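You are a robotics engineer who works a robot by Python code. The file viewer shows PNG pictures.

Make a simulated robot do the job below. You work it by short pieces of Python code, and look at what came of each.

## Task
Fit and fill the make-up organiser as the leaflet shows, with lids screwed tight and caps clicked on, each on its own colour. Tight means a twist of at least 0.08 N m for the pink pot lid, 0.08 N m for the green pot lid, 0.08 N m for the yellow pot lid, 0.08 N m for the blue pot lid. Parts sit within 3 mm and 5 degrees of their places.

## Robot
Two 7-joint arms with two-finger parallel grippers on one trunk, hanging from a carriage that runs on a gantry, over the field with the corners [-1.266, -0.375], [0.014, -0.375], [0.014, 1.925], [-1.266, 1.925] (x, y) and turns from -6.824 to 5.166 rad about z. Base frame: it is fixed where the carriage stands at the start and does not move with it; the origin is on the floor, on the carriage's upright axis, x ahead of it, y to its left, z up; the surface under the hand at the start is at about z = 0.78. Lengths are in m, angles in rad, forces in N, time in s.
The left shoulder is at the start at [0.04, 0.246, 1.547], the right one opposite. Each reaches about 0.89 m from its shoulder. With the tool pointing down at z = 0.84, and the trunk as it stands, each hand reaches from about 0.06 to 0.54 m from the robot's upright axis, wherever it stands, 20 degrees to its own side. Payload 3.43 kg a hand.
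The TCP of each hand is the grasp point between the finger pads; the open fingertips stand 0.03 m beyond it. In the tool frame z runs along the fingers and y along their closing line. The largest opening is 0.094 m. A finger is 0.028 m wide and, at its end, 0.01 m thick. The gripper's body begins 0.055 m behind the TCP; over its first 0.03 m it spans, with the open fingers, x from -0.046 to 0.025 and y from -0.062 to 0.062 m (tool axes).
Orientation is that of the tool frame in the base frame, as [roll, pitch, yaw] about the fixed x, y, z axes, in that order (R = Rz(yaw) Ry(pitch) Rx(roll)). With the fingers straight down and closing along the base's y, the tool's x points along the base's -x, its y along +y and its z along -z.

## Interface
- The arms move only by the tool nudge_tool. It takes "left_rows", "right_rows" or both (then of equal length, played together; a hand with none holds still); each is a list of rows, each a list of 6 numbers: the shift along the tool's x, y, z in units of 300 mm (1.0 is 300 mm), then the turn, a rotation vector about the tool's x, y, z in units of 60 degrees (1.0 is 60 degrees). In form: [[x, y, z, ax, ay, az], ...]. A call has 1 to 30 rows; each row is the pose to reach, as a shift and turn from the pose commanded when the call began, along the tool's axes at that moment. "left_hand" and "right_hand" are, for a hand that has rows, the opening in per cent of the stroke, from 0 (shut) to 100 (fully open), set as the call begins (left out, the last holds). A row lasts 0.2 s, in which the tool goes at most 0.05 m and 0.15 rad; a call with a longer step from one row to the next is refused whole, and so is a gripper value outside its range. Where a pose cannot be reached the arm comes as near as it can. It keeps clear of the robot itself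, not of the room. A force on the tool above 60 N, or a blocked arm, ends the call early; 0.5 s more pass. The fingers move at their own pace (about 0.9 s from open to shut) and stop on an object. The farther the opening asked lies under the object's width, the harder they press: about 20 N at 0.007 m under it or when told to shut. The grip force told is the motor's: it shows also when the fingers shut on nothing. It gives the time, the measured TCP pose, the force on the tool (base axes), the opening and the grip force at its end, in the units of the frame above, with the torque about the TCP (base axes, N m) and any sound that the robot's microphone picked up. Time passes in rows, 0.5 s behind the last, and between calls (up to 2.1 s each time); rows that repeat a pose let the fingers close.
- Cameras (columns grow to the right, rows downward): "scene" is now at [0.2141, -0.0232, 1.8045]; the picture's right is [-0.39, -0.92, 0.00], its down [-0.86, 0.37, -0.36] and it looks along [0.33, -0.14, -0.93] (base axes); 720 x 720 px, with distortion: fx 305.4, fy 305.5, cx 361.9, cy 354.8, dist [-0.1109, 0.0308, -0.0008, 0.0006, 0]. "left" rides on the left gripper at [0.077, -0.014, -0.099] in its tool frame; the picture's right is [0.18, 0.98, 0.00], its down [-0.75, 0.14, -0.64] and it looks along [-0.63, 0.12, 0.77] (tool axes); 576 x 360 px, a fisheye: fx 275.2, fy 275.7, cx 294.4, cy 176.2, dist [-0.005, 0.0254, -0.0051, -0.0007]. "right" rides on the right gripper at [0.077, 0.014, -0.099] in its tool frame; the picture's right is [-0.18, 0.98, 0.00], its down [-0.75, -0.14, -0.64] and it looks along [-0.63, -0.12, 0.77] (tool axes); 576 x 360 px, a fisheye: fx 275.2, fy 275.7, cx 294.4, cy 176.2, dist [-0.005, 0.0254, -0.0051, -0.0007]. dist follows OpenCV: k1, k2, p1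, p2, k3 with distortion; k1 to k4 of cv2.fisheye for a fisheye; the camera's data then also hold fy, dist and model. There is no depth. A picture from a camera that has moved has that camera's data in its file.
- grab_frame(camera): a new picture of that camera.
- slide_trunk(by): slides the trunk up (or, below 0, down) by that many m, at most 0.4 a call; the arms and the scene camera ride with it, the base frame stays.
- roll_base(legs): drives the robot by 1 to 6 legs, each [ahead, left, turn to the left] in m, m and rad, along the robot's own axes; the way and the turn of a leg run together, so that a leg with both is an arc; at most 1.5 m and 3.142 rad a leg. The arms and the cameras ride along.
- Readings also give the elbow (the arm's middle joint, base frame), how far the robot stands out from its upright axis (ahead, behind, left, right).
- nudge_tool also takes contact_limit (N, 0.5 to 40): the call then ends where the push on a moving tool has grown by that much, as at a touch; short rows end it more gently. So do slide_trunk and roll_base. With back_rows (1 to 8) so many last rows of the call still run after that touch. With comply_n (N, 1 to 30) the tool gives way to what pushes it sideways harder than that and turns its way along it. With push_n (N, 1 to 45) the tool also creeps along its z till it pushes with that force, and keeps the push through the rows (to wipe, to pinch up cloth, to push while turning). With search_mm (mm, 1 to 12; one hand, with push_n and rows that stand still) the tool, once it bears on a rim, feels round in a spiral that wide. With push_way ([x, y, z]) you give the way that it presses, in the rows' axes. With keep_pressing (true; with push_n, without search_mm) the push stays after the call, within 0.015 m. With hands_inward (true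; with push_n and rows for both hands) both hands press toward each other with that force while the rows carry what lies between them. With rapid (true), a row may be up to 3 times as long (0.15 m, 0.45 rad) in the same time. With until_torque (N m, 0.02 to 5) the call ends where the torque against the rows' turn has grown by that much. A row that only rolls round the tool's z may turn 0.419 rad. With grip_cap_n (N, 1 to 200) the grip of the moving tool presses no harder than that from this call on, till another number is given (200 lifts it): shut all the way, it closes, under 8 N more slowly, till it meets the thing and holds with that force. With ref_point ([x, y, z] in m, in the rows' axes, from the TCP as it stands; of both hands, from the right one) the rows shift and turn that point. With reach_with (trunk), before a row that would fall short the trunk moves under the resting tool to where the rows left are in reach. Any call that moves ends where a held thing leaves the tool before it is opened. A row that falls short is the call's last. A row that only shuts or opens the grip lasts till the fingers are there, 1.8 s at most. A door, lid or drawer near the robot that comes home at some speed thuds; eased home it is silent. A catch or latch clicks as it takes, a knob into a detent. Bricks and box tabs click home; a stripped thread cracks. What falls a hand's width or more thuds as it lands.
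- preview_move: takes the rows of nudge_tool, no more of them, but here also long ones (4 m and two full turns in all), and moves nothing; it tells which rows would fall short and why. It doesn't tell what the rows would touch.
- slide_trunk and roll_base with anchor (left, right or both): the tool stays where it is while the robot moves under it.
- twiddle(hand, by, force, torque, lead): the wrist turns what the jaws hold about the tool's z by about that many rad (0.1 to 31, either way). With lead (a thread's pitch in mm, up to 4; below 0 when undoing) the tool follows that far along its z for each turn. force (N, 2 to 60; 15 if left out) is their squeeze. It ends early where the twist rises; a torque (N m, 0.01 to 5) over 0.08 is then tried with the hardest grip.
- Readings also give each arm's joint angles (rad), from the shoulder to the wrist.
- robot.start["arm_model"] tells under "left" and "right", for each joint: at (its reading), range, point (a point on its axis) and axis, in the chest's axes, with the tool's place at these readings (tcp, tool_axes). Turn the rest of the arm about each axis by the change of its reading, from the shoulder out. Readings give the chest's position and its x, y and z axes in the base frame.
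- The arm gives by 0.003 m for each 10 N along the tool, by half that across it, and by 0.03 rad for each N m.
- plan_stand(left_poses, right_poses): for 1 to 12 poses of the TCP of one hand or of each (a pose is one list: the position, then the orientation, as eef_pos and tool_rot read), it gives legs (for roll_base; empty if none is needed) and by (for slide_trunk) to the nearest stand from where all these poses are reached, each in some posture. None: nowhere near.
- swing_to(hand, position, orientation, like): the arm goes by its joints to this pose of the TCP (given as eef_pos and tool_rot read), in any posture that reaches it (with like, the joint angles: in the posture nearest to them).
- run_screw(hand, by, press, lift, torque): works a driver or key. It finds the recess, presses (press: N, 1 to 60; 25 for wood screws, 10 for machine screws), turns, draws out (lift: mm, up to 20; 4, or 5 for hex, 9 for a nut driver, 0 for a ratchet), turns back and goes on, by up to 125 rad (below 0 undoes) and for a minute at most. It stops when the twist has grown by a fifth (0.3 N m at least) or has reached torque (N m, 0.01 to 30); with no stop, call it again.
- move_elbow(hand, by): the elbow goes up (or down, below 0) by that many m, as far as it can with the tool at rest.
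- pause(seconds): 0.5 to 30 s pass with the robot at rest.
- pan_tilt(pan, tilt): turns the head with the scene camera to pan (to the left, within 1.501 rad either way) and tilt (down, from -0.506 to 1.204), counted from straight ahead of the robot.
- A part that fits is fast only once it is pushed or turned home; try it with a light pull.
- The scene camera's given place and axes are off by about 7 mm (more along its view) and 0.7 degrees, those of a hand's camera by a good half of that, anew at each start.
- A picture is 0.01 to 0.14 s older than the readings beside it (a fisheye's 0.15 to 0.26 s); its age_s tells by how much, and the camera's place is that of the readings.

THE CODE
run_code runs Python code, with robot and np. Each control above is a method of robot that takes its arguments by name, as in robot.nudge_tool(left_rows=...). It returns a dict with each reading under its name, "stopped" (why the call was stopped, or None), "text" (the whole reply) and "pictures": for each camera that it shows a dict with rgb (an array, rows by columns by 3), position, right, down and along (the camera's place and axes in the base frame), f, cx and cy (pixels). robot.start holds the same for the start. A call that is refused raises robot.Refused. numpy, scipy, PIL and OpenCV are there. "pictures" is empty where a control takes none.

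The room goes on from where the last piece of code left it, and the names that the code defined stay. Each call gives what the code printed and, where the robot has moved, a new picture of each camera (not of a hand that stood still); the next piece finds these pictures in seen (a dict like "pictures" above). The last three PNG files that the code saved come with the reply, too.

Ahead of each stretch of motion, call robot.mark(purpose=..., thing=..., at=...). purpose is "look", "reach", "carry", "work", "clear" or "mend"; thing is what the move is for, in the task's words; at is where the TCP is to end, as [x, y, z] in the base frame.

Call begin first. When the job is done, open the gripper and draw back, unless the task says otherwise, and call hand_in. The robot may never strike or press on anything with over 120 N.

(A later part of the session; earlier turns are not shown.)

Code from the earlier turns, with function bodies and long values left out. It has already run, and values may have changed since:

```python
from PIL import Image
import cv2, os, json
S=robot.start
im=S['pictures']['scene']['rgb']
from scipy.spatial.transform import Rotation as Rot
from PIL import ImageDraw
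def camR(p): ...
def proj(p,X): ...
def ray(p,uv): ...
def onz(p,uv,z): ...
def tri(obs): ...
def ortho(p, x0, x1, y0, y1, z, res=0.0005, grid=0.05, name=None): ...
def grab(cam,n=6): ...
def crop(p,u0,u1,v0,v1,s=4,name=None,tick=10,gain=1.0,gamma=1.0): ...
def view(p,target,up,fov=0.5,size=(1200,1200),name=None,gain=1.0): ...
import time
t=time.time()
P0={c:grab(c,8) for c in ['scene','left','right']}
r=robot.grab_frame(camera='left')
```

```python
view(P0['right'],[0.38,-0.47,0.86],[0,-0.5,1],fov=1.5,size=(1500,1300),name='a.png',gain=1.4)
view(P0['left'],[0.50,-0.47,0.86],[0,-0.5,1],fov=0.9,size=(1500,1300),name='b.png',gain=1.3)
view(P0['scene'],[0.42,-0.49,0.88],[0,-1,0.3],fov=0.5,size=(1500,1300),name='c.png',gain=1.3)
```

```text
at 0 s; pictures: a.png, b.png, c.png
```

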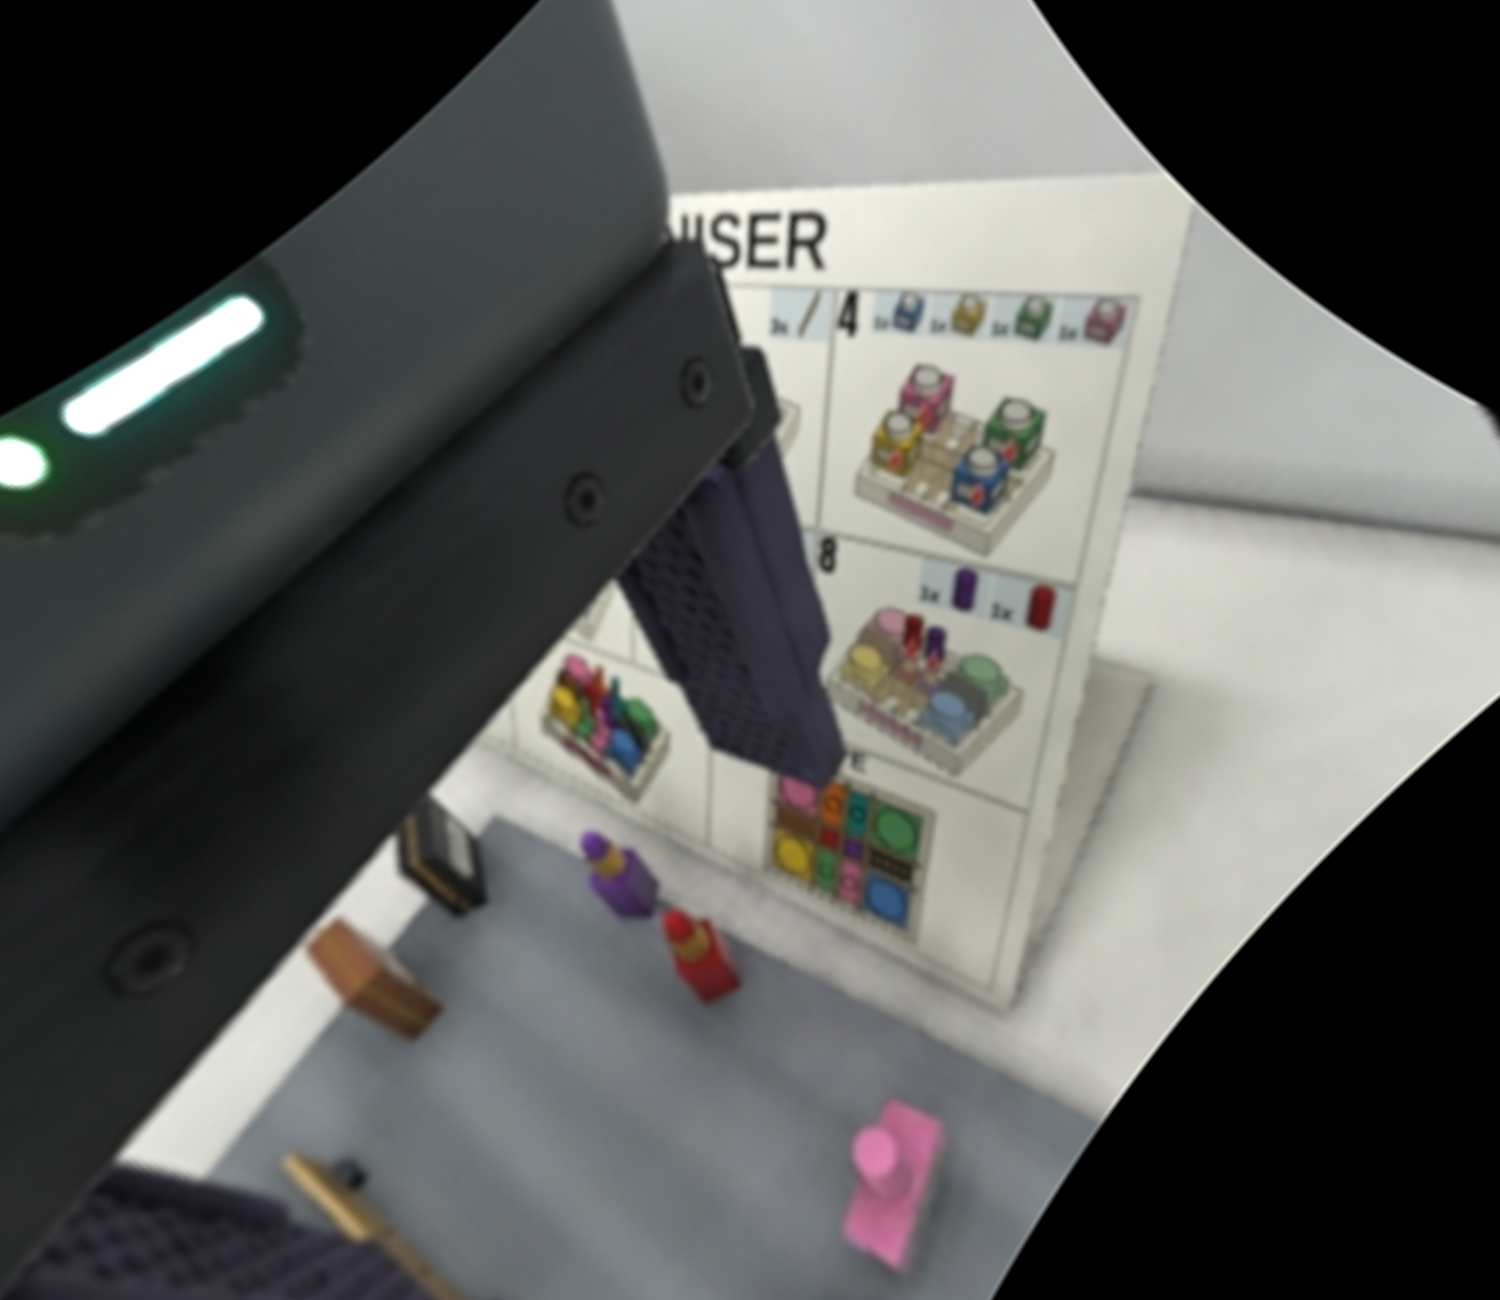

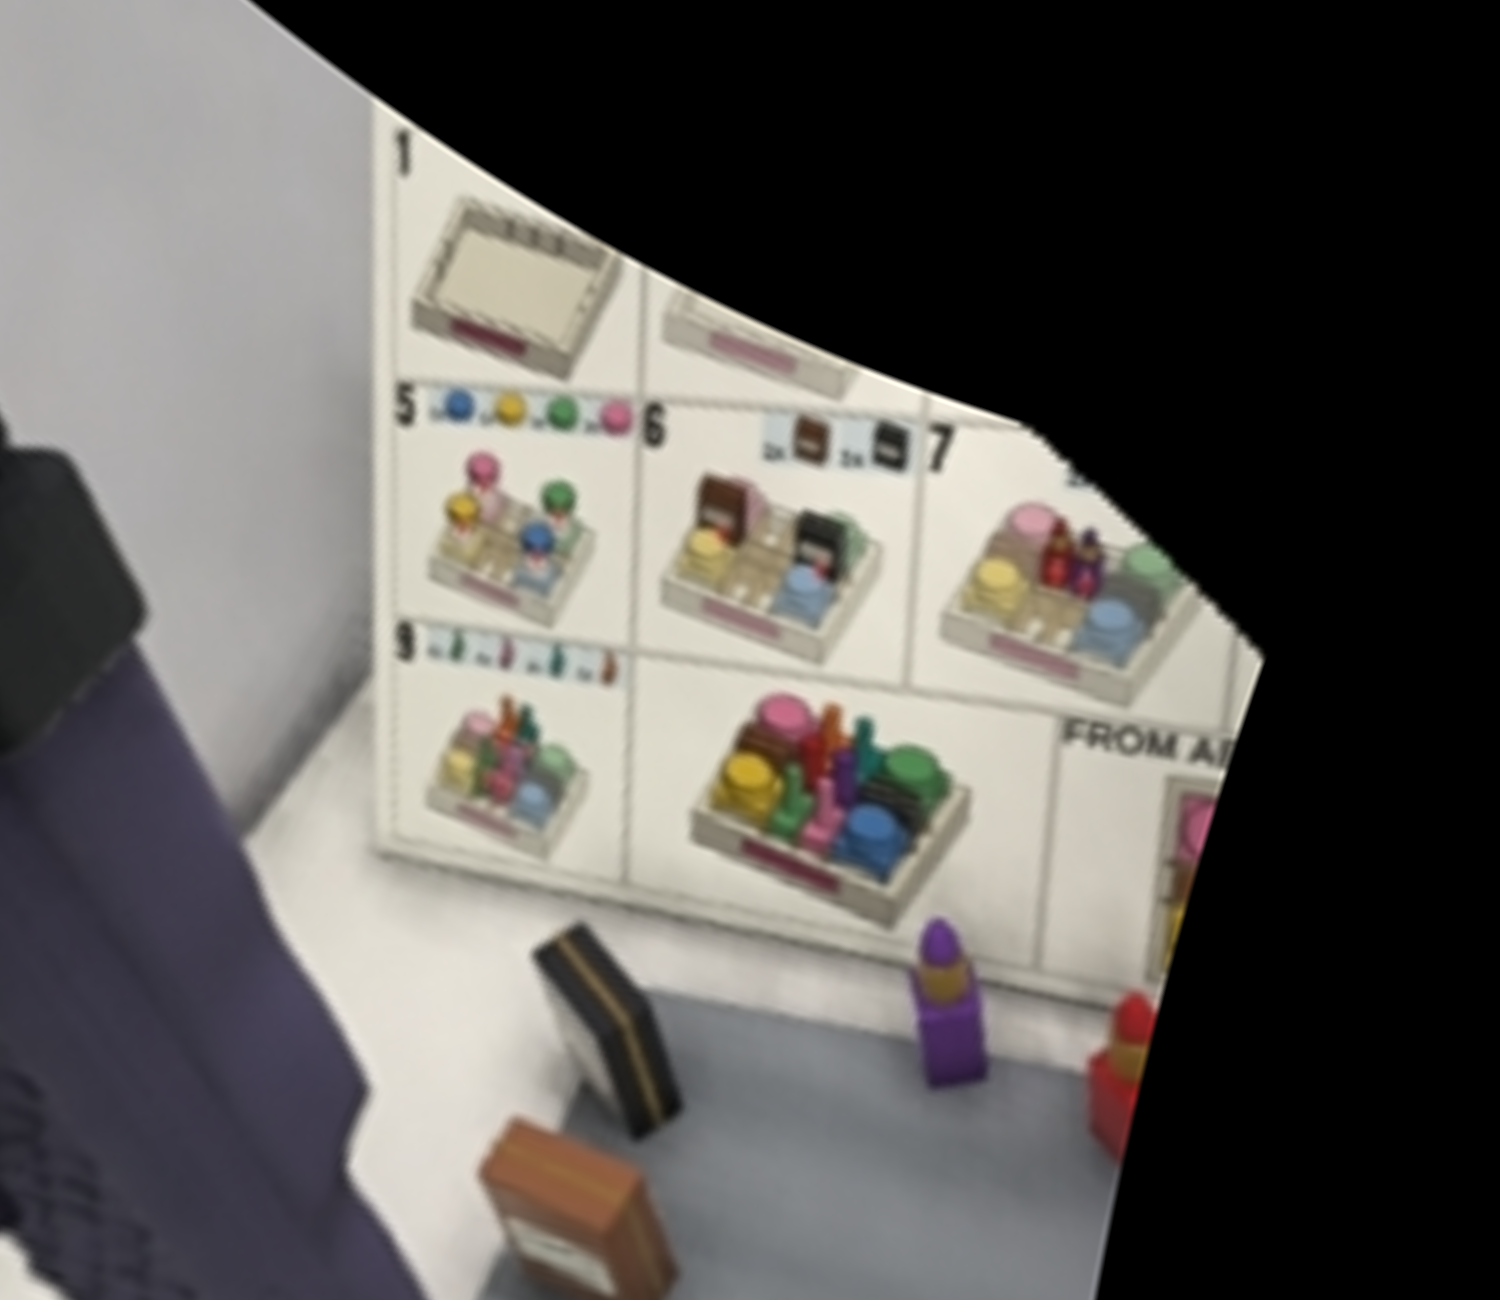

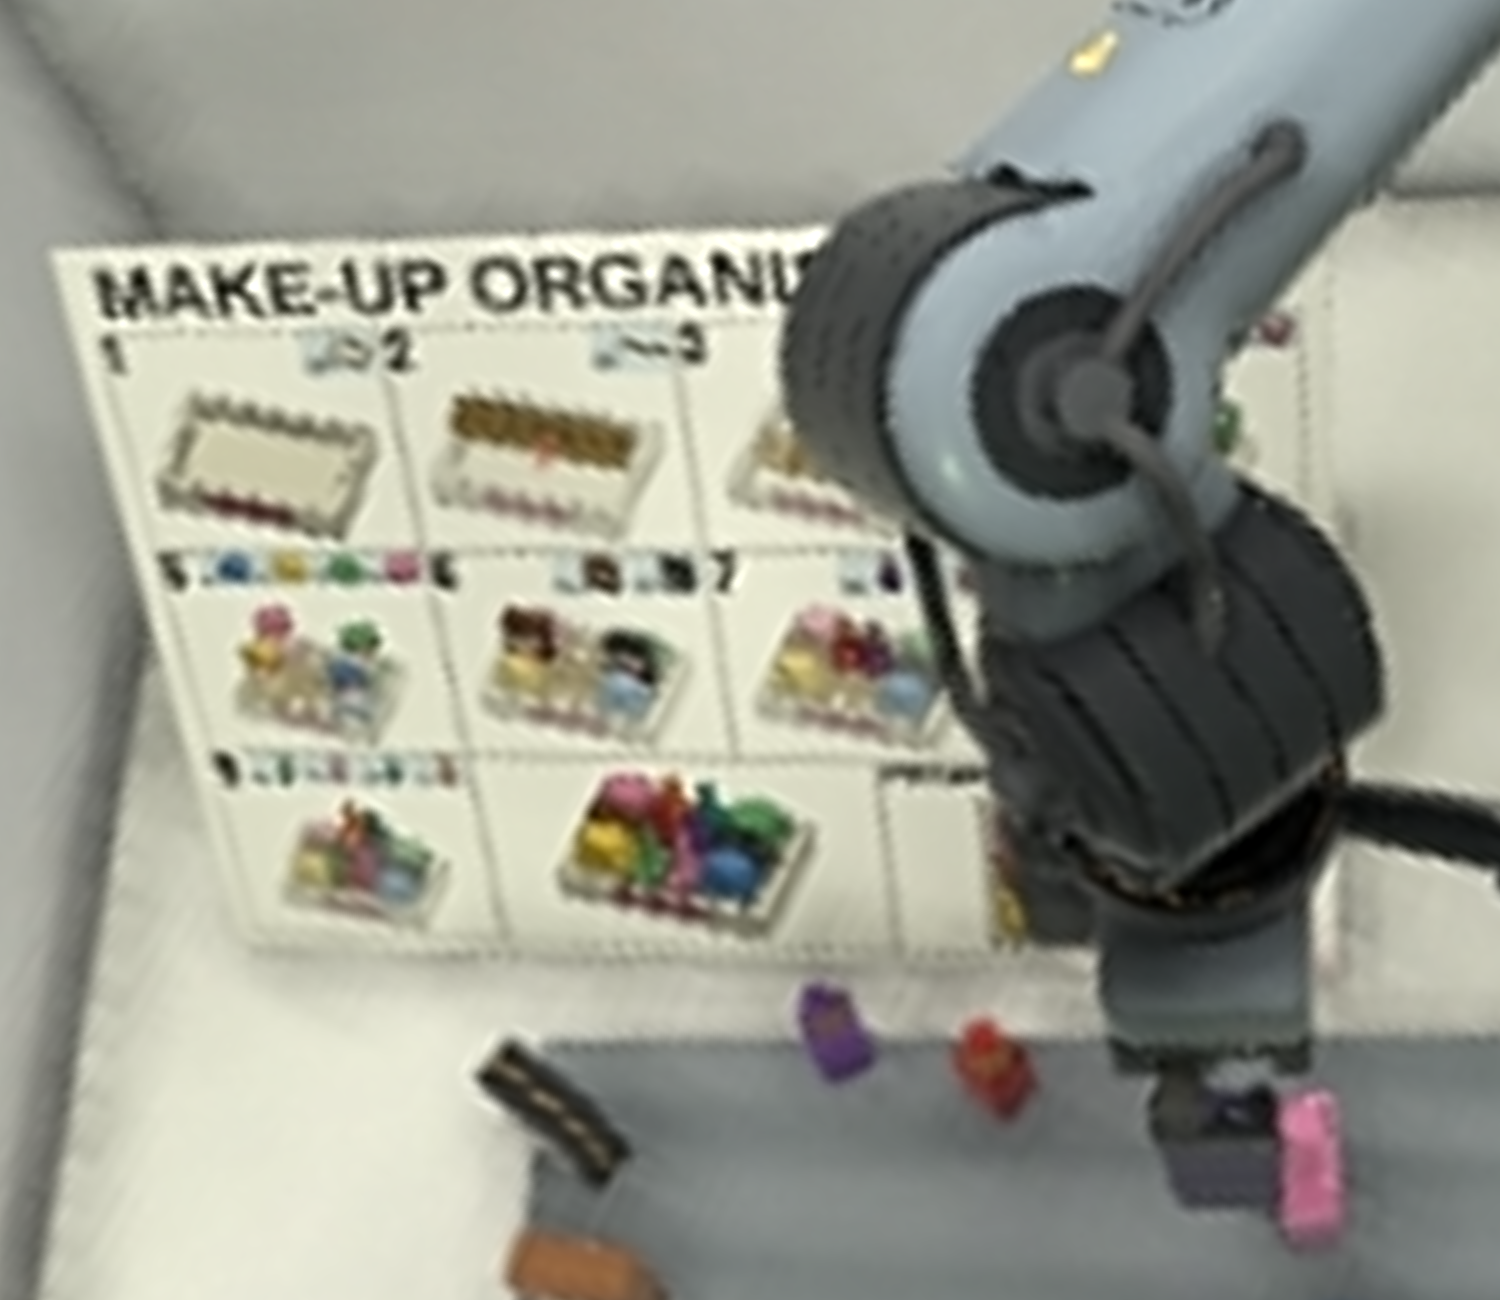

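```python
from scipy.optimize import least_squares
AM=robot.start['arm_model']
def fk(h,q,chest=None,full=False):
    m=AM[h]; R=np.eye(3); t=np.zeros(3); pts=[]
    for i in range(7):
        a=np.array(m['axis'][i]);a=a/np.linalg.norm(a);p=np.array(m['point'][i])
        pts.append(R@p+t)
        Ri=Rot.from_rotvec(a*(q[i]-m['at'][i])).as_matrix()
        t=t+R@(p-Ri@p); R=R@Ri
    P=R@np.array(m['tcp'])+t; Rt=R@np.array(m['tool_axes']).T
    if chest is not None:
        c,hd=chest; Rc=Rot.from_euler('z',hd).as_matrix(); P=Rc@P+c; Rt=Rc@Rt; pts=[Rc@p+c for p in pts]
    return (P,Rt,pts) if full else (P,Rt)
def Rdown(psi): # camera looks toward psi (deg)
    return Rot.from_euler('z',psi,degrees=True).as_matrix()@np.diag([-1.,1,-1])
def ik(h,P,R,chest,q0,w=0.003):
    rg=np.array(AM[h]['range']); mid=rg.mean(1); half=(rg[:,1]-rg[:,0])/2
    def f(q):
        p,r=fk(h,q,chest)
        return np.r_[p-P,0.2*Rot.from_matrix(r@R.T).as_rotvec(),w*((q-mid)/half)**3]
    s=least_squares(f,np.clip(q0,rg[:,0]+.01,rg[:,1]-.01),bounds=(rg[:,0],rg[:,1]))
    return s.x,np.linalg.norm(s.fun[:6])
T={'left':[('div',.41,-.0,0),('div',.41,-.2,0),('tray',.185,-.07,0),('tray',.185,-.07,-90),('pal',.5,-.33,-45),('lip',.41,-.36,-90),('lip',.41,-.36,0),('pinkb',.24,-.31,-90)],
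   'right':[('tray',.24,-.10,-90),('tray',.24,-.10,-180),('tray',.24,-.10,0),('yel',-.13,-.3,-90),('blue',-.04,0,-90),('glid',.11,-.37,-90),('cap',-.1,-.03,-90)]}
for st in [(0.01,0.24,-90,1.38),(0.01,0.22,-70,1.38),(-0.04,0.20,-60,1.38)]:
    ch=(np.array([st[0],st[1],st[3]]),np.radians(st[2])); print(st)
    for h in T:
        for n,x,y,ps in T[h]:
            q0=np.array([0.3,0.5,-0.5,1.5,0,-1,0.])
            best=None
            for j7 in (-2,0,2):
                q0[6]=j7
                q,e=ik(h,np.array([x,y,0.83]),Rdown(ps),ch,q0)
                if best is None or e<best[1]-1e-4: best=(q,e)
            print(' ',h,n,ps,np.round(best[0],2),round(best[1],4),np.round(fk(h,best[0],ch,True)[2][3],2))
```

```text
(0.01, 0.24, -90, 1.38)
  left div 0 [ 0.61  1.33 -1.54  1.94 -0.73 -0.48 -2.76] 0.0 [0.58 0.14 1.29]
  left div 0 [ 1.17  0.92 -1.91  1.39 -0.88 -0.12 -2.68] 0.0 [ 0.51 -0.01  1.28]
  left tray 0 [ 1.01  0.67 -1.86  1.84 -1.04 -0.58 -2.07] 0.0 [ 0.44 -0.04  1.22]
  left tray -90 [-0.28  0.13 -0.4   1.89  0.57 -1.58 -0.15] 0.0 [0.29 0.27 1.05]
  left pal -45 [ 0.66  0.35  0.25  0.56 -0.36 -1.27  0.72] 0.0 [ 0.38 -0.02  1.15]
  left lip -90 [ 0.71  0.26  0.09  0.55 -0.46 -1.26  0.2 ] 0.0 [ 0.35 -0.04  1.15]
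  left lip 0 [ 0.67  0.21  0.17  0.63 -0.24 -1.31  1.54] 0.0 [ 0.33 -0.03  1.14]
  left pinkb -90 [ 0.48  0.11 -0.07  0.99 -0.87 -1.4   0.87] 0.0 [0.29 0.02 1.1 ]
  right tray -90 [ 0.38 -0.4  -0.96  0.89 -0.43 -1.36  1.44] 0.0124 [-0.08  0.07  1.11]
  right tray -180 [ 0.38 -0.4  -0.96  0.89 -0.41 -1.36  2.99] 0.0124 [-0.08  0.07  1.11]
  right tray 0 [ 0.38 -0.4  -0.96  0.89 -0.43 -1.36 -0.13] 0.0124 [-0.08  0.07  1.11]
  right yel -90 [ 0.5   0.04 -0.23  0.97 -0.89 -1.39  1.07] 0.0 [-0.24  0.01  1.1 ]
  right blue -90 [-0.2   0.25 -0.87  1.9   0.42 -1.58  0.47] 0.0 [-0.3   0.25  1.05]
  right glid -90 [ 0.86 -0.4  -0.41  0.25 -0.14 -1.04  0.7 ] 0.044 [-0.09 -0.05  1.2 ]
  right cap -90 [-0.27  0.22 -0.65  1.92  0.53 -1.57  0.16] 0.0 [-0.29  0.27  1.05]
(0.01, 0.22, -70, 1.38)
  left div 0 [ 1.08  0.95 -1.89  1.78 -0.89 -0.42 -2.76] 0.0 [0.56 0.18 1.27]
  left div 0 [ 1.3   0.4  -2.12  1.09 -0.88  0.05 -2.71] 0.0 [0.46 0.02 1.28]
  left tray 0 [ 1.14  0.31 -1.98  1.65 -1.05 -0.46 -2.17] 0.0 [0.43 0.01 1.23]
  left tray -90 [-0.1   0.09 -0.65  1.73  0.39 -1.6  -0.08] 0.0 [0.26 0.28 1.04]
  left pal -45 [ 0.96  0.03  0.02  0.18  0.   -1.05  0.4 ] 0.028 [ 0.37 -0.01  1.21]
  left lip -90 [ 0.95 -0.09 -0.06  0.18  0.   -1.05 -0.24] 0.0284 [ 0.33 -0.02  1.21]
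  left lip 0 [ 0.95 -0.09 -0.06  0.18  0.   -1.05  1.33] 0.0284 [ 0.33 -0.02  1.21]
  left pinkb -90 [ 0.75 -0.15 -0.44  0.54 -0.59 -1.22  0.64] 0.0001 [0.28 0.01 1.16]
  right tray -90 [ 0.25 -0.2  -0.74  1.21 -0.38 -1.52  1.49] 0.0 [-0.09  0.03  1.07]
  right tray -180 [ 0.99 -0.19 -1.73  0.98 -1.2  -0.45 -1.67] 0.0001 [-0.03 -0.12  1.2 ]
  right tray 0 [ 0.3  -0.2  -0.72  1.16 -0.68 -1.5   0.2 ] 0.0001 [-0.08  0.02  1.07]
  right yel -90 [ 0.06  0.01  0.05  1.53  0.49 -1.59 -0.2 ] 0.0 [-0.2   0.05  1.04]
  right blue -90 [-0.42  0.37 -0.78  2.06  0.63 -1.49  0.56] 0.0 [-0.34  0.17  1.08]
  right glid -90 [ 0.73 -0.03 -0.37  0.6  -0.72 -1.22  1.34] 0.0 [-0.1  -0.13  1.15]
  right cap -90 [-0.59  0.21 -0.44  2.1   0.7  -1.45  0.13] 0.0 [-0.32  0.23  1.09]
(-0.04, 0.2, -60, 1.38)
  left div 0 [ 1.23  0.8  -2.04  1.63 -0.86 -0.28 -2.88] 0.0 [0.51 0.2  1.28]
  left div 0 [ 1.31  0.18 -2.26  0.84 -0.83  0.25 -2.82] 0.0001 [0.39 0.03 1.27]
  left tray 0 [ 1.17  0.27 -2.01  1.61 -1.03 -0.41 -2.35] 0.0 [0.4  0.06 1.24]
  left tray -90 [-0.07  0.06 -0.63  1.69  0.36 -1.6  -0.25] 0.0 [0.2  0.29 1.04]
  left pal -45 [ 0.97 -0.05 -0.04  0.18  0.   -0.98  0.32] 0.0595 [0.33 0.02 1.22]
  left lip -90 [ 0.96 -0.17 -0.11  0.18  0.   -0.99 -0.32] 0.0548 [0.29 0.01 1.21]
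  left lip 0 [ 0.96 -0.17 -0.11  0.18  0.   -0.99  1.25] 0.0549 [0.29 0.01 1.21]
  left pinkb -90 [ 0.81 -0.31 -0.35  0.35 -0.14 -1.19  0.06] 0.0003 [0.22 0.01 1.18]
  right tray -90 [ 0.27 -0.2  -0.69  1.19 -0.36 -1.52  1.6 ] 0.0 [-0.1  -0.01  1.07]
  right tray -180 [ 1.   -0.16 -1.72  0.95 -1.19 -0.42 -1.54] 0.0001 [-0.02 -0.15  1.2 ]
  right tray 0 [ 0.34 -0.19 -0.67  1.12 -0.76 -1.47  0.4 ] 0.0 [-0.09 -0.03  1.08]
  right yel -90 [-0.08  0.01  0.09  1.68  0.59 -1.61 -0.16] 0.0 [-0.24  0.03  1.04]
  right blue -90 [-0.36  0.42 -0.92  2.05  0.61 -1.5   0.9 ] 0.0 [-0.38  0.07  1.07]
  right glid -90 [ 0.6   0.05 -0.26  0.82 -0.84 -1.31  1.53] 0.0 [-0.13 -0.15  1.12]
  right cap -90 [-0.61  0.32 -0.58  2.12  0.69 -1.42  0.48] 0.0 [-0.39  0.14  1.1 ]
at 0 s; pictures: none, as the robot has not moved
```

```python
def margin(h,q):
    rg=np.array(AM[h]['range']); return np.minimum(q-rg[:,0],rg[:,1]-q)
T={'left':[('div',.41,-.0,0),('div',.41,-.2,0),('tray',.185,-.05,0),('tray',.16,-.11,-90),('pal',.5,-.33,-45),('lip',.41,-.36,-90),('pinkb',.24,-.31,-90)],
   'right':[('tray',.24,-.10,-90),('tray',.24,-.02,-90),('yel',-.13,-.3,-90),('blue',-.04,0,-90),('glid',.11,-.37,-90),('blid',.23,-.24,-90),('cap',-.1,-.03,-90)]}
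for y in (0.08,0.13,0.18):
  for hd in (-85,-72,-60):
    for z in (1.36,1.43):
        ch=(np.array([0.01,y,z]),np.radians(hd)); out=[]
        for h in T:
            for n,x,yy,ps in T[h]:
                q,e=ik(h,np.array([x,yy,0.83]),Rdown(ps),ch,np.array([0.2,0.2,-0.5,1.5,0,-1.4,0.3]))
                out.append('%5.2f'%(margin(h,q)[:6].min() if e<0.001 else -e*10))
        print(y,hd,z,' '.join(out))
```

```text
0.08 -85 1.36  0.00  0.34  0.31  0.40  0.39  0.38  0.34  0.13  0.16  0.34  0.37  0.20  0.06  0.31
0.08 -85 1.43  0.41  0.40  0.48  0.64  0.66  0.63  0.51  0.10  0.13  0.51  0.61  0.22  0.02  0.52
0.08 -72 1.36  0.26  0.34  0.38  0.39  0.49  0.46  0.37  0.23  0.23  0.36  0.35  0.31  0.19  0.27
0.08 -72 1.43  0.45  0.46  0.59  0.61  0.68  0.60  0.48  0.21  0.21  0.51  0.58  0.41  0.21  0.49
0.08 -60 1.36  0.39  0.35  0.41  0.37  0.52  0.42  0.27  0.33  0.31  0.40  0.33  0.36  0.31  0.26
0.08 -60 1.43  0.45  0.48  0.62  0.58  0.42  0.34  0.37  0.31  0.28  0.49  0.57  0.48  0.34  0.48
0.13 -85 1.36  0.15  0.34  0.37  0.40  0.47  0.46  0.36  0.10  0.15  0.34  0.40  0.19  0.01  0.35
0.13 -85 1.43  0.43  0.45  0.58  0.62  0.70  0.65  0.53  0.07  0.12  0.51  0.61  0.11 -0.09  0.57
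0.13 -72 1.36  0.37  0.35  0.41  0.36  0.62  0.53  0.32  0.22  0.24  0.34  0.35  0.31  0.17  0.29
0.13 -72 1.43  0.41  0.49  0.60  0.58  0.48  0.48  0.46  0.21  0.21  0.50  0.56  0.39  0.19  0.51
0.13 -60 1.36  0.36  0.38  0.37  0.35  0.38  0.28  0.25  0.32  0.33  0.36  0.31  0.37  0.29  0.24
0.13 -60 1.43  0.46  0.47  0.57  0.53 -0.23 -0.20  0.25  0.32  0.31  0.44  0.53  0.51  0.35  0.47
0.18 -85 1.36  0.28  0.34  0.41  0.36  0.62  0.61  0.38  0.06  0.12  0.37  0.42  0.11 -0.08  0.40
0.18 -85 1.43  0.35  0.49  0.53  0.58  0.53  0.54  0.55  0.03  0.09  0.53  0.62 -0.17 -0.23  0.63
0.18 -72 1.36  0.37  0.38  0.37  0.35  0.47  0.43  0.34  0.19  0.23  0.34  0.37  0.35  0.17  0.32
0.18 -72 1.43  0.42  0.51  0.53  0.52 -0.19 -0.18  0.36  0.20  0.21  0.52  0.59  0.33  0.14  0.55
0.18 -60 1.36  0.34  0.36  0.35  0.35 -0.25 -0.24  0.16  0.31  0.33  0.34  0.32  0.40  0.27  0.27
0.18 -60 1.43  0.47  0.45  0.49  0.44 -0.53 -0.53 -0.05  0.32  0.32  0.47  0.53  0.53  0.35  0.49
at 0 s; pictures: none, as the robot has not moved
```

```python
LOG=[]
def keep(r,tag=''):
    global last
    last=r; LOG.append((tag,{k:v for k,v in r.items() if k!='pictures'})); return r
last=robot.start
robot.mark(purpose='reach',thing='make-up organiser (working stand)',at=[0.11,-0.29,1.0])
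r=keep(robot.roll_base(legs=[[-0.046,0.084,np.radians(-65)]]),'base')
print(r['text'])
```

```text
t: 8.5
left_eef_pos: [0.1199, -0.2875, 1.1144]
left_tool_rot: [-3.141, -0.001, 2.049]
left_ft_force: [-0.1, 0.2, -0.1]
left_moment: [0.0, 0.01, 0.01]
left_grip_width: 0.094
left_finger_force: 0.2
left_joint angles: [0.297, -0.098, -0.937, 1.592, 0.592, -1.901, 0.363]
left_elbow: [0.2414, 0.0366, 1.2347]
right_eef_pos: [-0.1417, -0.2773, 1.0437]
right_tool_rot: [-3.141, -0.001, 2.05]
right_ft_force: [0.4, 0.1, 0.4]
right_moment: [-0.03, 0.03, -0.02]
right_grip_width: 0.0942
right_finger_force: 0.0
right_joint angles: [0.152, 1.037, -0.773, 2.089, -1.332, -0.745, 2.25]
right_elbow: [-0.4236, -0.2328, 1.3643]
trunk travel left (down, up): [-0.7, 0.081]
robot x, y, heading: [0.0026, 0.0878, -1.095]
stands out: [0.436, 0.094, 0.31, 0.609]
chest position: [0.0032, 0.0872, 1.5463]
chest axes: [[0.4592, -0.8884, 0.0], [0.8884, 0.4592, 0.0], [0.0, 0.0, 1.0]]
head pan, tilt: [-0.405, 1.201]
stops so far: 1
stopped in leg 1: the robot was blocked (the scanner: something stands in an arm's way); the commanded pose is now the measured one
at 8 s; pictures: scene, right, left
```

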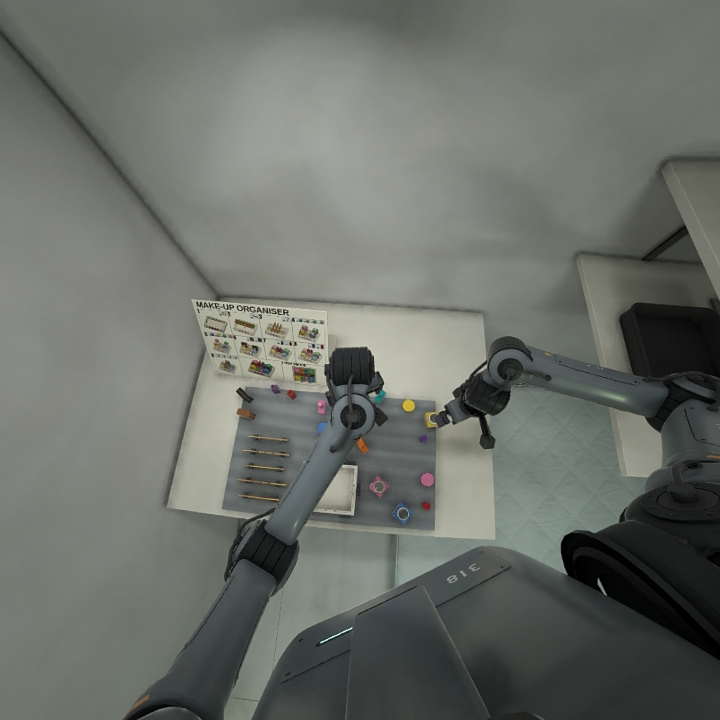

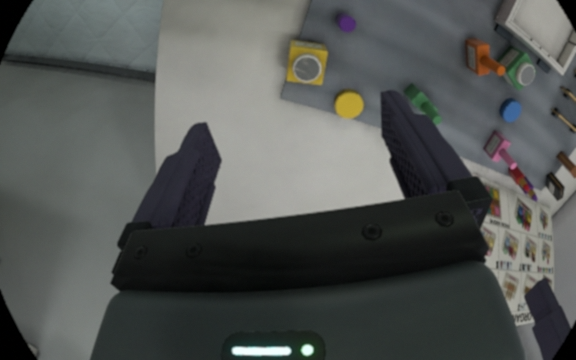

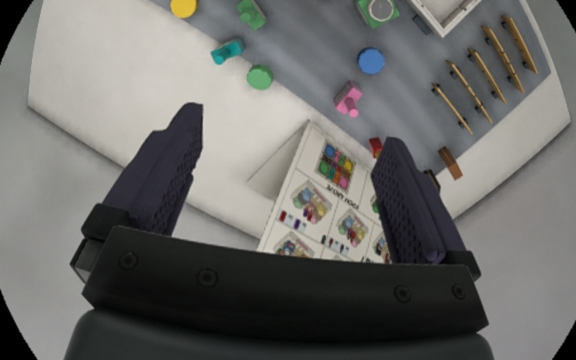

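```python
P1={c:grab(c,6) for c in ['scene','left','right']}
VIEWS=[]
def addview(h,p,r,tag): 
    VIEWS.append(dict(h=h,p=p,pos=np.array(r[h+'_eef_pos']),rot=np.array(r[h+'_tool_rot']),tag=tag,w=r[h+'_grip_width'])); return len(VIEWS)-1
for h in ('left','right'):
    addview(h,P0[h],robot.start,'start')
for h in ('left','right'):
    addview(h,P1[h],last,'stand')
for v in VIEWS:
    R=Rot.from_euler('xyz',v['rot']).as_matrix()
    print(v['h'],np.round(R.T@(v['p']['position']-v['pos']),4),np.round(Rot.from_matrix(R.T@camR(v['p'])).as_rotvec(),4))
s=P1['scene']; print(s['position'])
for uv in [(578,255),(622,476),(660,168),(668,158),(719,300),(690,228),(640,262)]:
    print(uv,[np.round(onz(s,uv,z),2) for z in (0.8,1.2,1.4)])
ortho(s,-0.3,0.65,-0.7,0.1,0.78,res=0.0007,name='a.png')
crop(s,540,720,140,500,s=4,name='b.png',tick=20,gain=1.3)
view(s,[0.42,-0.49,0.88],[0,-1,0.3],fov=0.5,size=(1500,1300),name='c.png',gain=1.3)
```

```text
left [ 0.0799 -0.0149 -0.1014] [-0.5804 -0.4823  1.3247]
right [ 0.0797  0.0142 -0.0987] [-0.5054 -0.6107  1.6763]
left [ 0.0792 -0.0139 -0.0994] [-0.5808 -0.4818  1.3275]
right [ 0.0787  0.0164 -0.0981] [-0.5062 -0.6109  1.6781]
[ 0.0812 -0.1131  1.8046]
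(578, 255) [array([-0.79, -1.03,  0.8 ]), array([-0.44, -0.67,  1.2 ]), array([-0.27, -0.48,  1.4 ])]
(622, 476) [array([-0.77, -0.14,  0.8 ]), array([-0.43, -0.13,  1.2 ]), array([-0.26, -0.12,  1.4 ])]
(660, 168) [array([-1.39, -1.67,  0.8 ]), array([-0.8 , -1.05,  1.2 ]), array([-0.51, -0.74,  1.4 ])]
(668, 158) [array([-1.46, -1.76,  0.8 ]), array([-0.84, -1.1 ,  1.2 ]), array([-0.54, -0.78,  1.4 ])]
(719, 300) [array([-1.38, -0.86,  0.8 ]), array([-0.8 , -0.56,  1.2 ]), array([-0.51, -0.41,  1.4 ])]
(690, 228) [array([-1.4 , -1.26,  0.8 ]), array([-0.81, -0.8 ,  1.2 ]), array([-0.51, -0.57,  1.4 ])]
(640, 262) [array([-1.08, -1.03,  0.8 ]), array([-0.62, -0.66,  1.2 ]), array([-0.39, -0.48,  1.4 ])]
at 8 s; pictures: a.png, b.png, c.png
```

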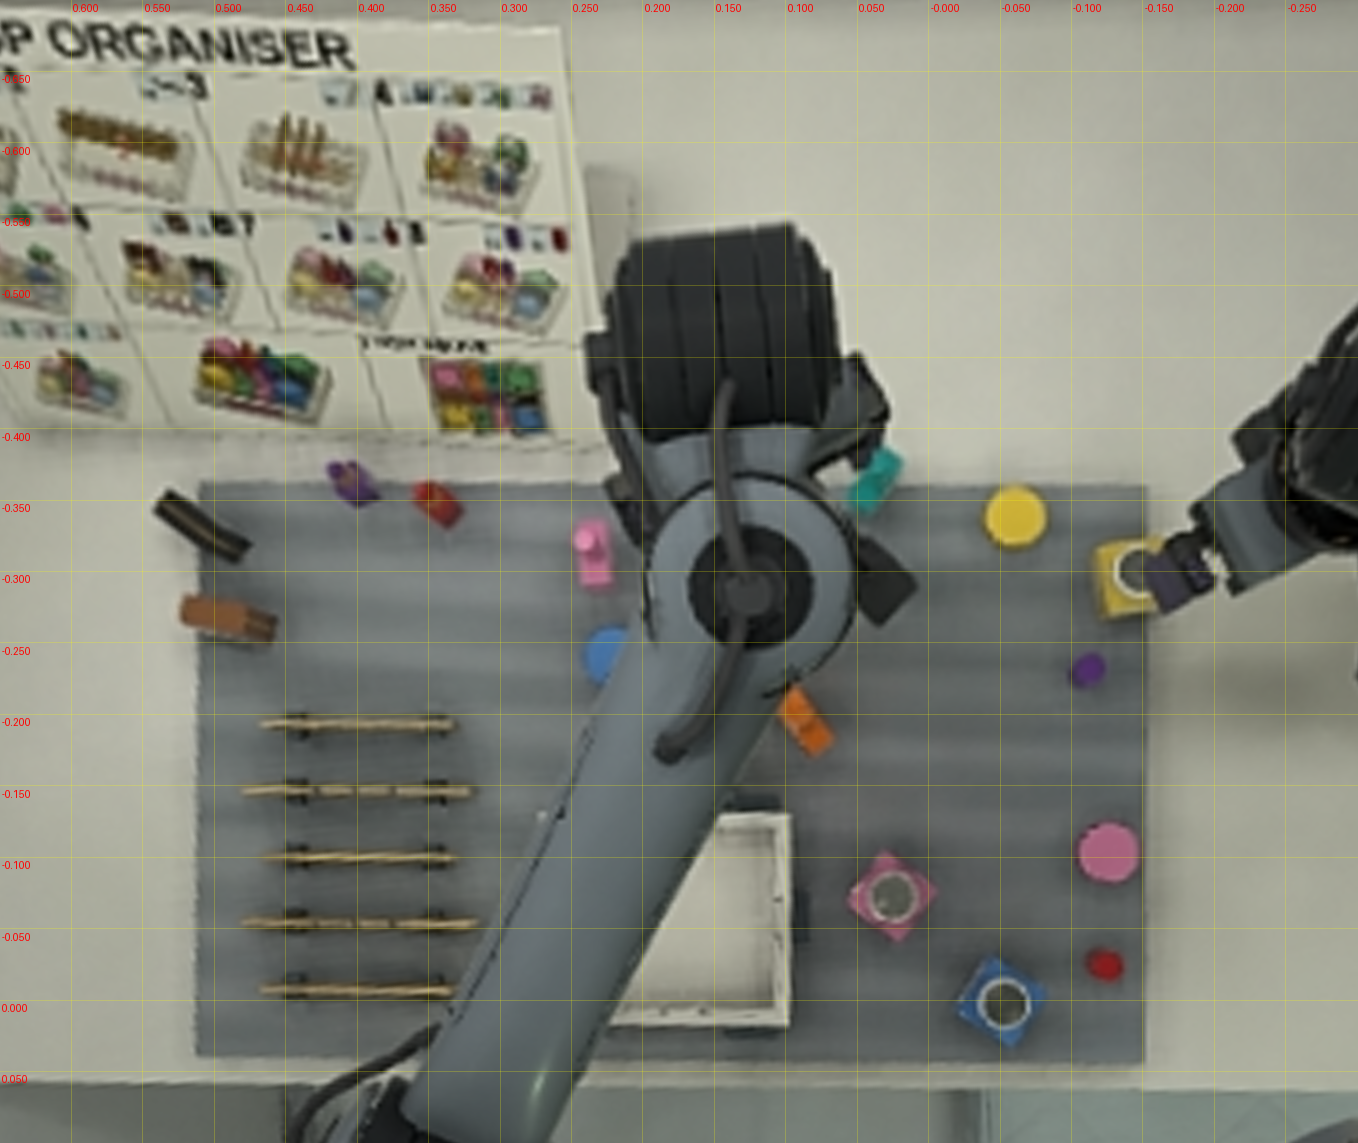

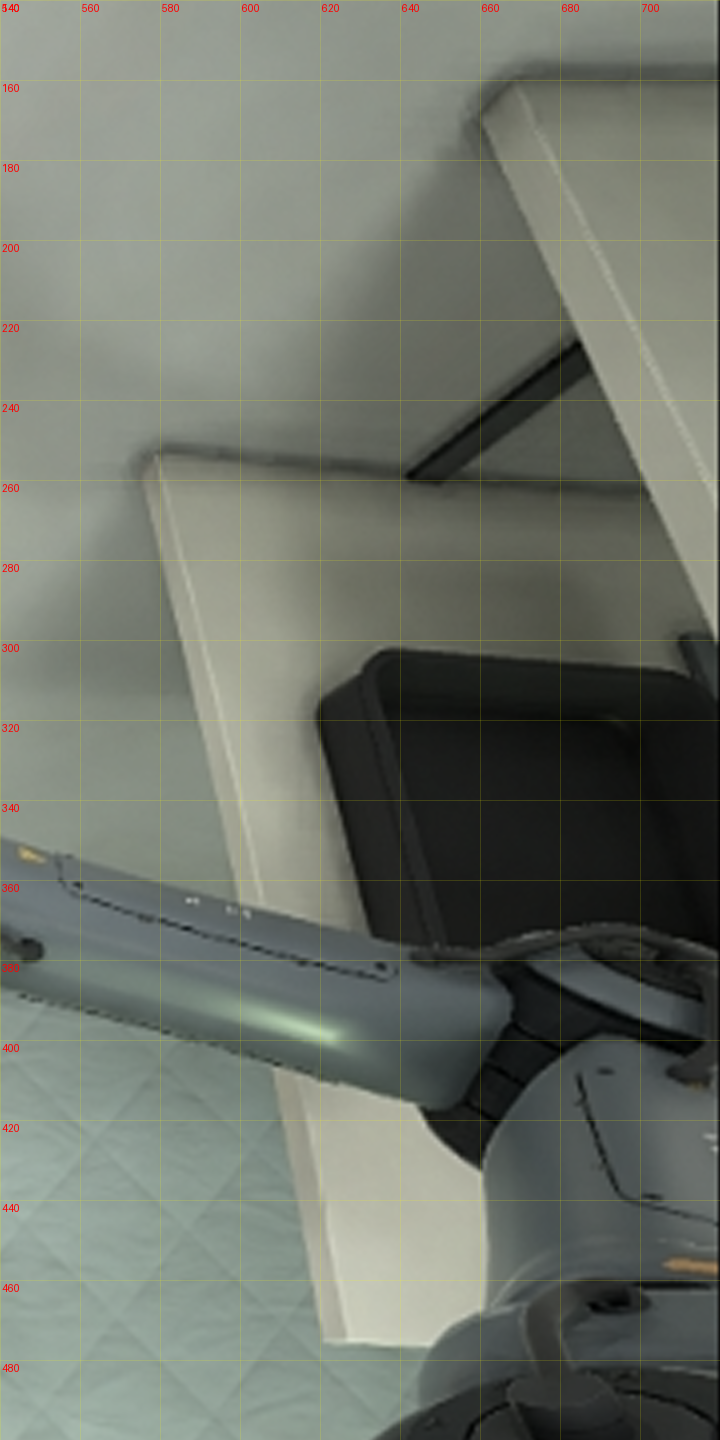

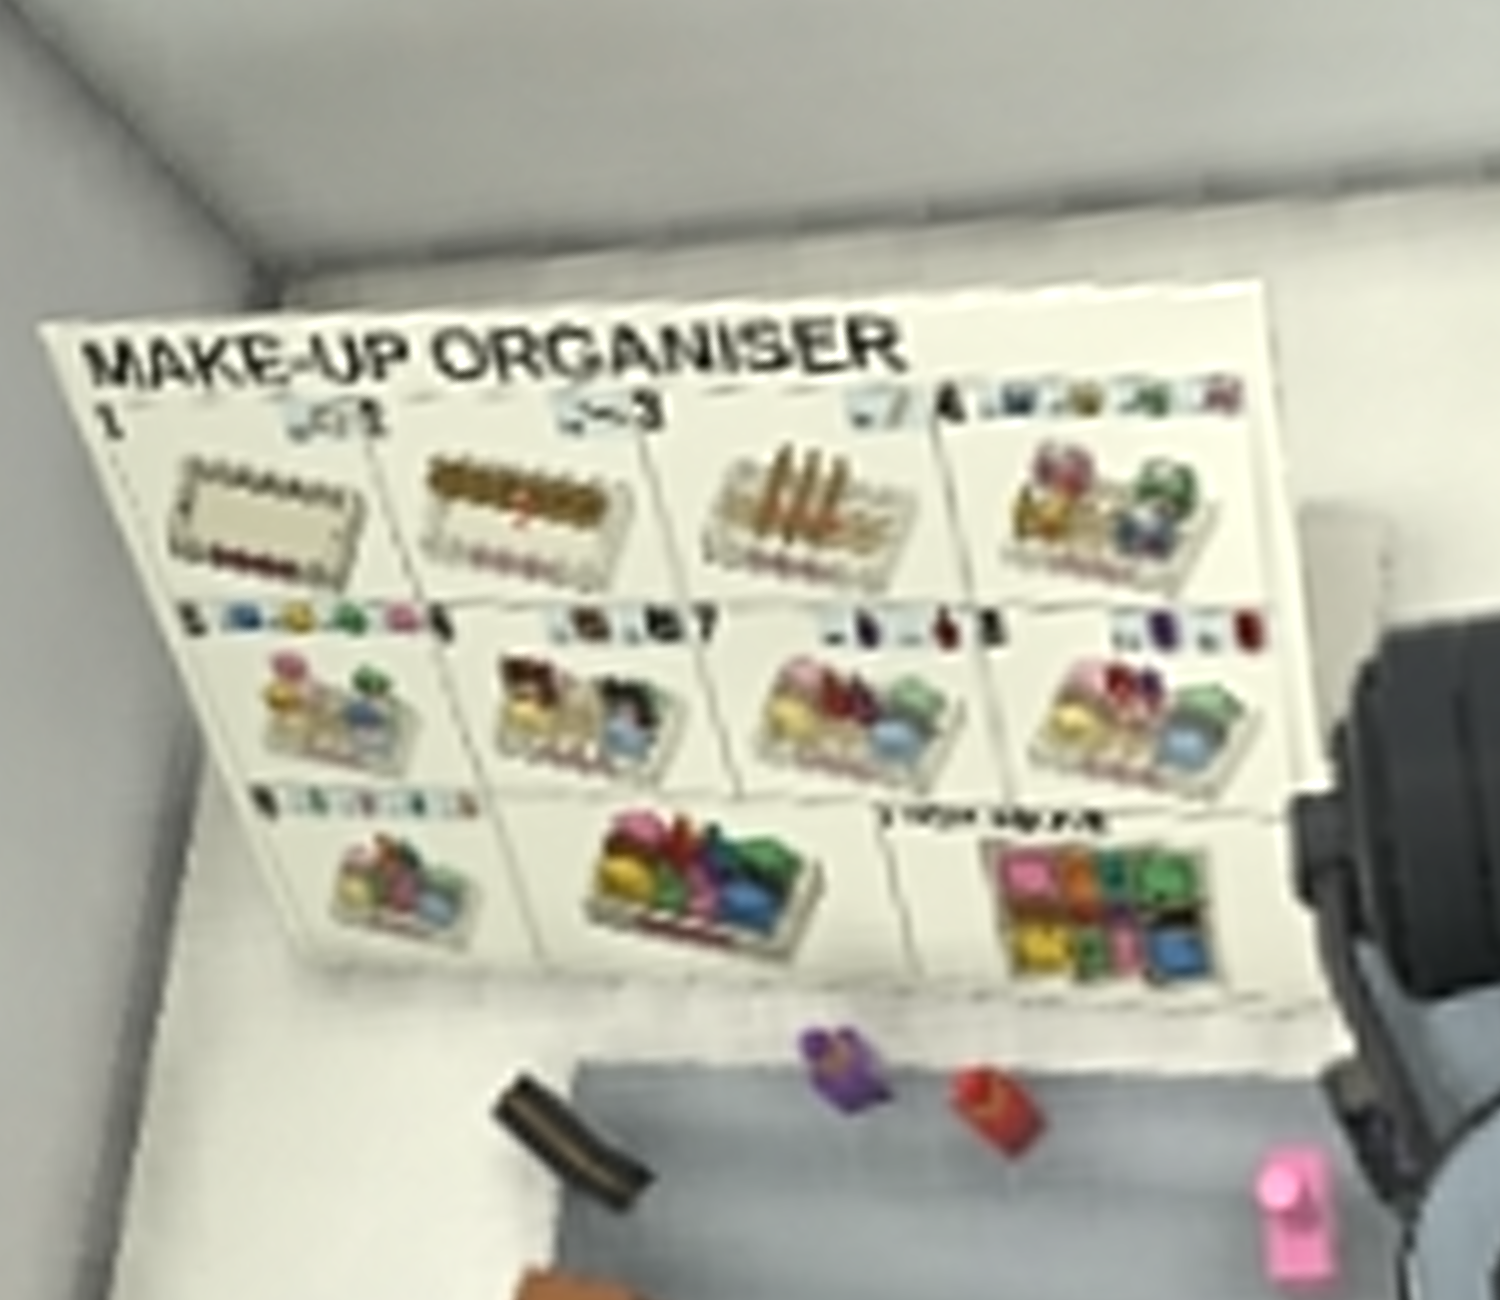

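```python
def meas(h,r=None):
    r=r or last
    return np.array(r[h+'_eef_pos'],float),Rot.from_euler('xyz',r[h+'_tool_rot']).as_matrix()
def psi_of(R): return np.degrees(np.arctan2(-R[1,0],-R[0,0]))
CMD={}
def resync(h,psi_near=None):
    P,R=meas(h); ps=psi_of(R)
    ref=psi_near if psi_near is not None else (CMD[h]['psi'] if h in CMD else ps)
    ps+=360*np.round((ref-ps)/360)
    CMD[h]=dict(P=P,R=R,psi=ps)
def mkrows(h,wps,v=0.04,w=0.12,blend=0.03,acc=0.5,hold=0,tilt=None,vend=None):
    c=CMD[h]; pts=[np.r_[c['P'],c['psi']]]+[np.array(x,float) for x in wps]
    sc=np.array([1,1,1,np.radians(1)*v/w])
    dense=[pts[0]]
    for i in range(1,len(pts)):
        if i<len(pts)-1:
            a,b,d=pts[i-1],pts[i],pts[i+1]
            la=np.linalg.norm((b-a)[:3])+1e-9; lb=np.linalg.norm((d-b)[:3])+1e-9
            bl=blend[i-1] if np.ndim(blend) else blend
            s=b+(a-b)*min(0.5,bl/la); e=b+(d-b)*min(0.5,bl/lb)
            for t in np.linspace(0,1,12): dense.append((1-t)**2*s+2*t*(1-t)*b+t*t*e)
        else: dense.append(pts[i])
    D=np.array(dense); dd=np.diff(D,axis=0)*sc
    L=np.r_[0,np.cumsum(np.maximum(np.linalg.norm(dd[:,:3],axis=1),np.abs(dd[:,3]))+1e-9)]
    n=1
    while True:
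        k=np.arange(n); st=np.minimum(1,np.minimum((k+0.6)*acc,(n-k-0.4)*acc*0.8))
        if st.sum()*v>=L[-1]: break
        n+=1
    s=np.cumsum(st)/st.sum()*L[-1]
    Q=np.stack([np.interp(s,L,D[:,j]) for j in range(4)],1)
    t0=Rot.from_matrix(c['R']@Rdown(c['psi']).T).as_rotvec(); t1=np.zeros(3) if tilt is None else np.array(tilt,float)
    rows=[]; 
    for q,f in zip(Q,s/L[-1]):
        R=Rot.from_rotvec(t0+(t1-t0)*f).as_matrix()@Rdown(q[3])
        rv=Rot.from_matrix(c['R'].T@R).as_rotvec()
        want=-np.radians(q[3]-c['psi']); a=np.linalg.norm(rv)
        if abs(want-rv[2])>2 : 
            rv=rv/a*(a+2*np.pi*np.round((want*np.sign(rv[2])-a)/(2*np.pi)))
        rows.append(list(c['R'].T@(q[:3]-c['P'])/0.3)+list(rv/np.radians(60)))
    rows+= [rows[-1]]*hold
    return [[float(x) for x in r] for r in rows],dict(P=Q[-1,:3].copy(),R=R,psi=Q[-1,3])
def brief(h,r):
    P,R=meas(h,r); c=CMD[h]
    ex=[l for l in r['text'].split('\n') if not any(l.startswith(k) for k in ('t:','left_','right_','trunk','robot x','stands','chest','head'))]
    print('t %.1f'%r['t'],h,'pos',P,'psi %.2f'%psi_of(R),'err mm',np.round((P-c['P'])*1e3,1),'rot mrad',np.round(Rot.from_matrix(R@c['R'].T).as_rotvec()*1e3,0),
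      '\n  F',r[h+'_ft_force'],'M',r[h+'_moment'],'w',r[h+'_grip_width'],'gf',r[h+'_finger_force'],'q',r[h+'_joint angles'],'elb',r[h+'_elbow'],'chest',r['chest position'][2],'\n ',ex)
def move(h,wps,grip=None,v=0.04,w=0.12,blend=0.03,acc=0.5,hold=0,tilt=None,quiet=False,**kw):
    rows,end=mkrows(h,wps,v,w,blend,acc,hold,tilt)
    a={h+'_rows':rows}
    if grip is not None: a[h+'_hand']=float(np.clip(grip/0.094*100,0,100))
    r=keep(robot.nudge_tool(**a,**kw),h)
    CMD[h]=end
    if not quiet: brief(h,r)
    if r['stopped'] or 'push_n' in kw or 'comply_n' in kw: resync(h)
    return r
def prev(h,wps,**k):
    rows,end=mkrows(h,wps,**k); print(len(rows),robot.preview_move(**{h+'_rows':rows})['text'])
def snap(h,tag,n=4):
    p=grab(h,n); i=addview(h,p,last,tag); VIEWS[i]['cmd']=dict(CMD[h]); VIEWS[i]['q']=np.array(last[h+'_joint angles']); VIEWS[i]['chest']=(np.array(last['chest position']),np.array(last['chest axes'])); return i
robot.mark(purpose='reach',thing='make-up organiser (working height)',at=[0.12,-0.2875,0.994])
r=keep(robot.slide_trunk(by=-0.12),'trunk'); print(r['text'])
for h in ('left','right'): resync(h); print(snap(h,'lowered'))
prev('left',[(0.15,0.0,0.95,-45)])
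```

```text
t: 10.5
left_eef_pos: [0.1193, -0.287, 0.9948]
left_tool_rot: [-3.141, -0.001, 2.049]
left_ft_force: [-0.5, 0.4, -0.2]
left_moment: [0.0, 0.0, -0.03]
left_grip_width: 0.094
left_finger_force: 0.1
left_joint angles: [0.295, -0.099, -0.935, 1.593, 0.583, -1.899, 0.368]
left_elbow: [0.2394, 0.0355, 1.1165]
right_eef_pos: [-0.1404, -0.2778, 0.9242]
right_tool_rot: [-3.14, 0.0, 2.047]
right_ft_force: [0.1, 0.6, 0.7]
right_moment: [0.03, -0.01, -0.01]
right_grip_width: 0.0942
right_finger_force: 0.1
right_joint angles: [0.152, 1.038, -0.775, 2.087, -1.33, -0.745, 2.246]
right_elbow: [-0.4225, -0.2361, 1.2418]
trunk travel left (down, up): [-0.58, 0.201]
robot x, y, heading: [0.0026, 0.0878, -1.095]
stands out: [0.436, 0.094, 0.31, 0.61]
chest position: [0.0038, 0.0875, 1.4297]
chest axes: [[0.4591, -0.8884, 0.0], [0.8884, 0.4591, -0.0001], [0.0, 0.0, 1.0]]
head pan, tilt: [-0.405, 1.201]
stops so far: 1
4
5
10 every row is in reach
at 10 s; pictures: scene, right, left
```

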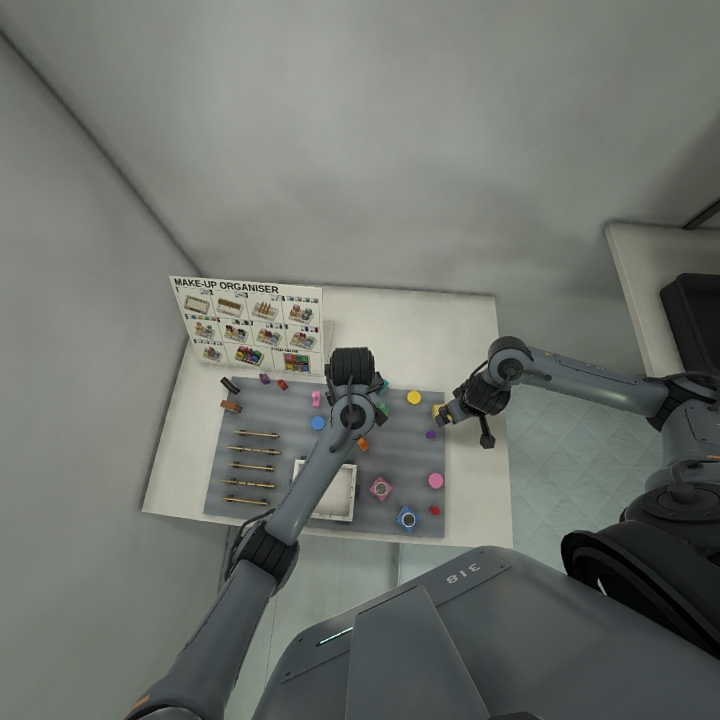

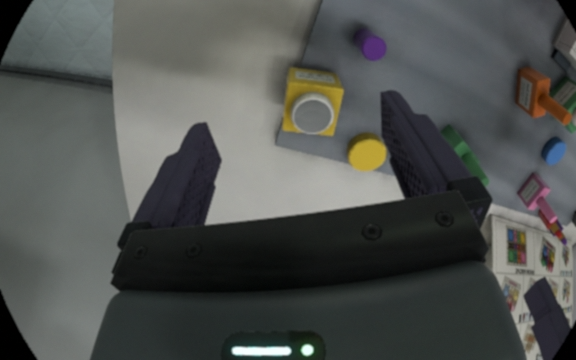

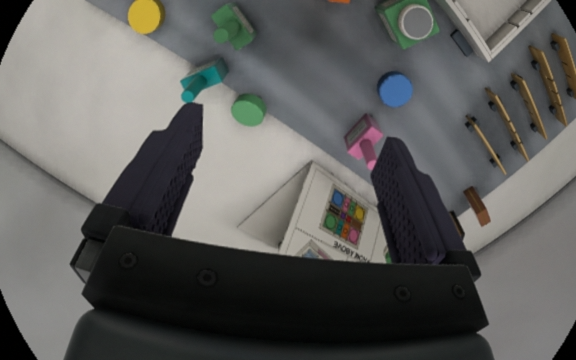

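```python
p=VIEWS[4]['p']
view(p,[0.30,-0.43,0.82],[0,-0.6,1],fov=0.45,size=(1200,1000),name='a.png',gain=1.3)
crop(p,330,576,0,180,s=6,name='b.png',gain=1.2)
crop(VIEWS[5]['p'],260,576,0,220,s=5,name='c.png',gain=1.4,tick=20)
```

```text
at 10 s; pictures: a.png, b.png, c.png
```

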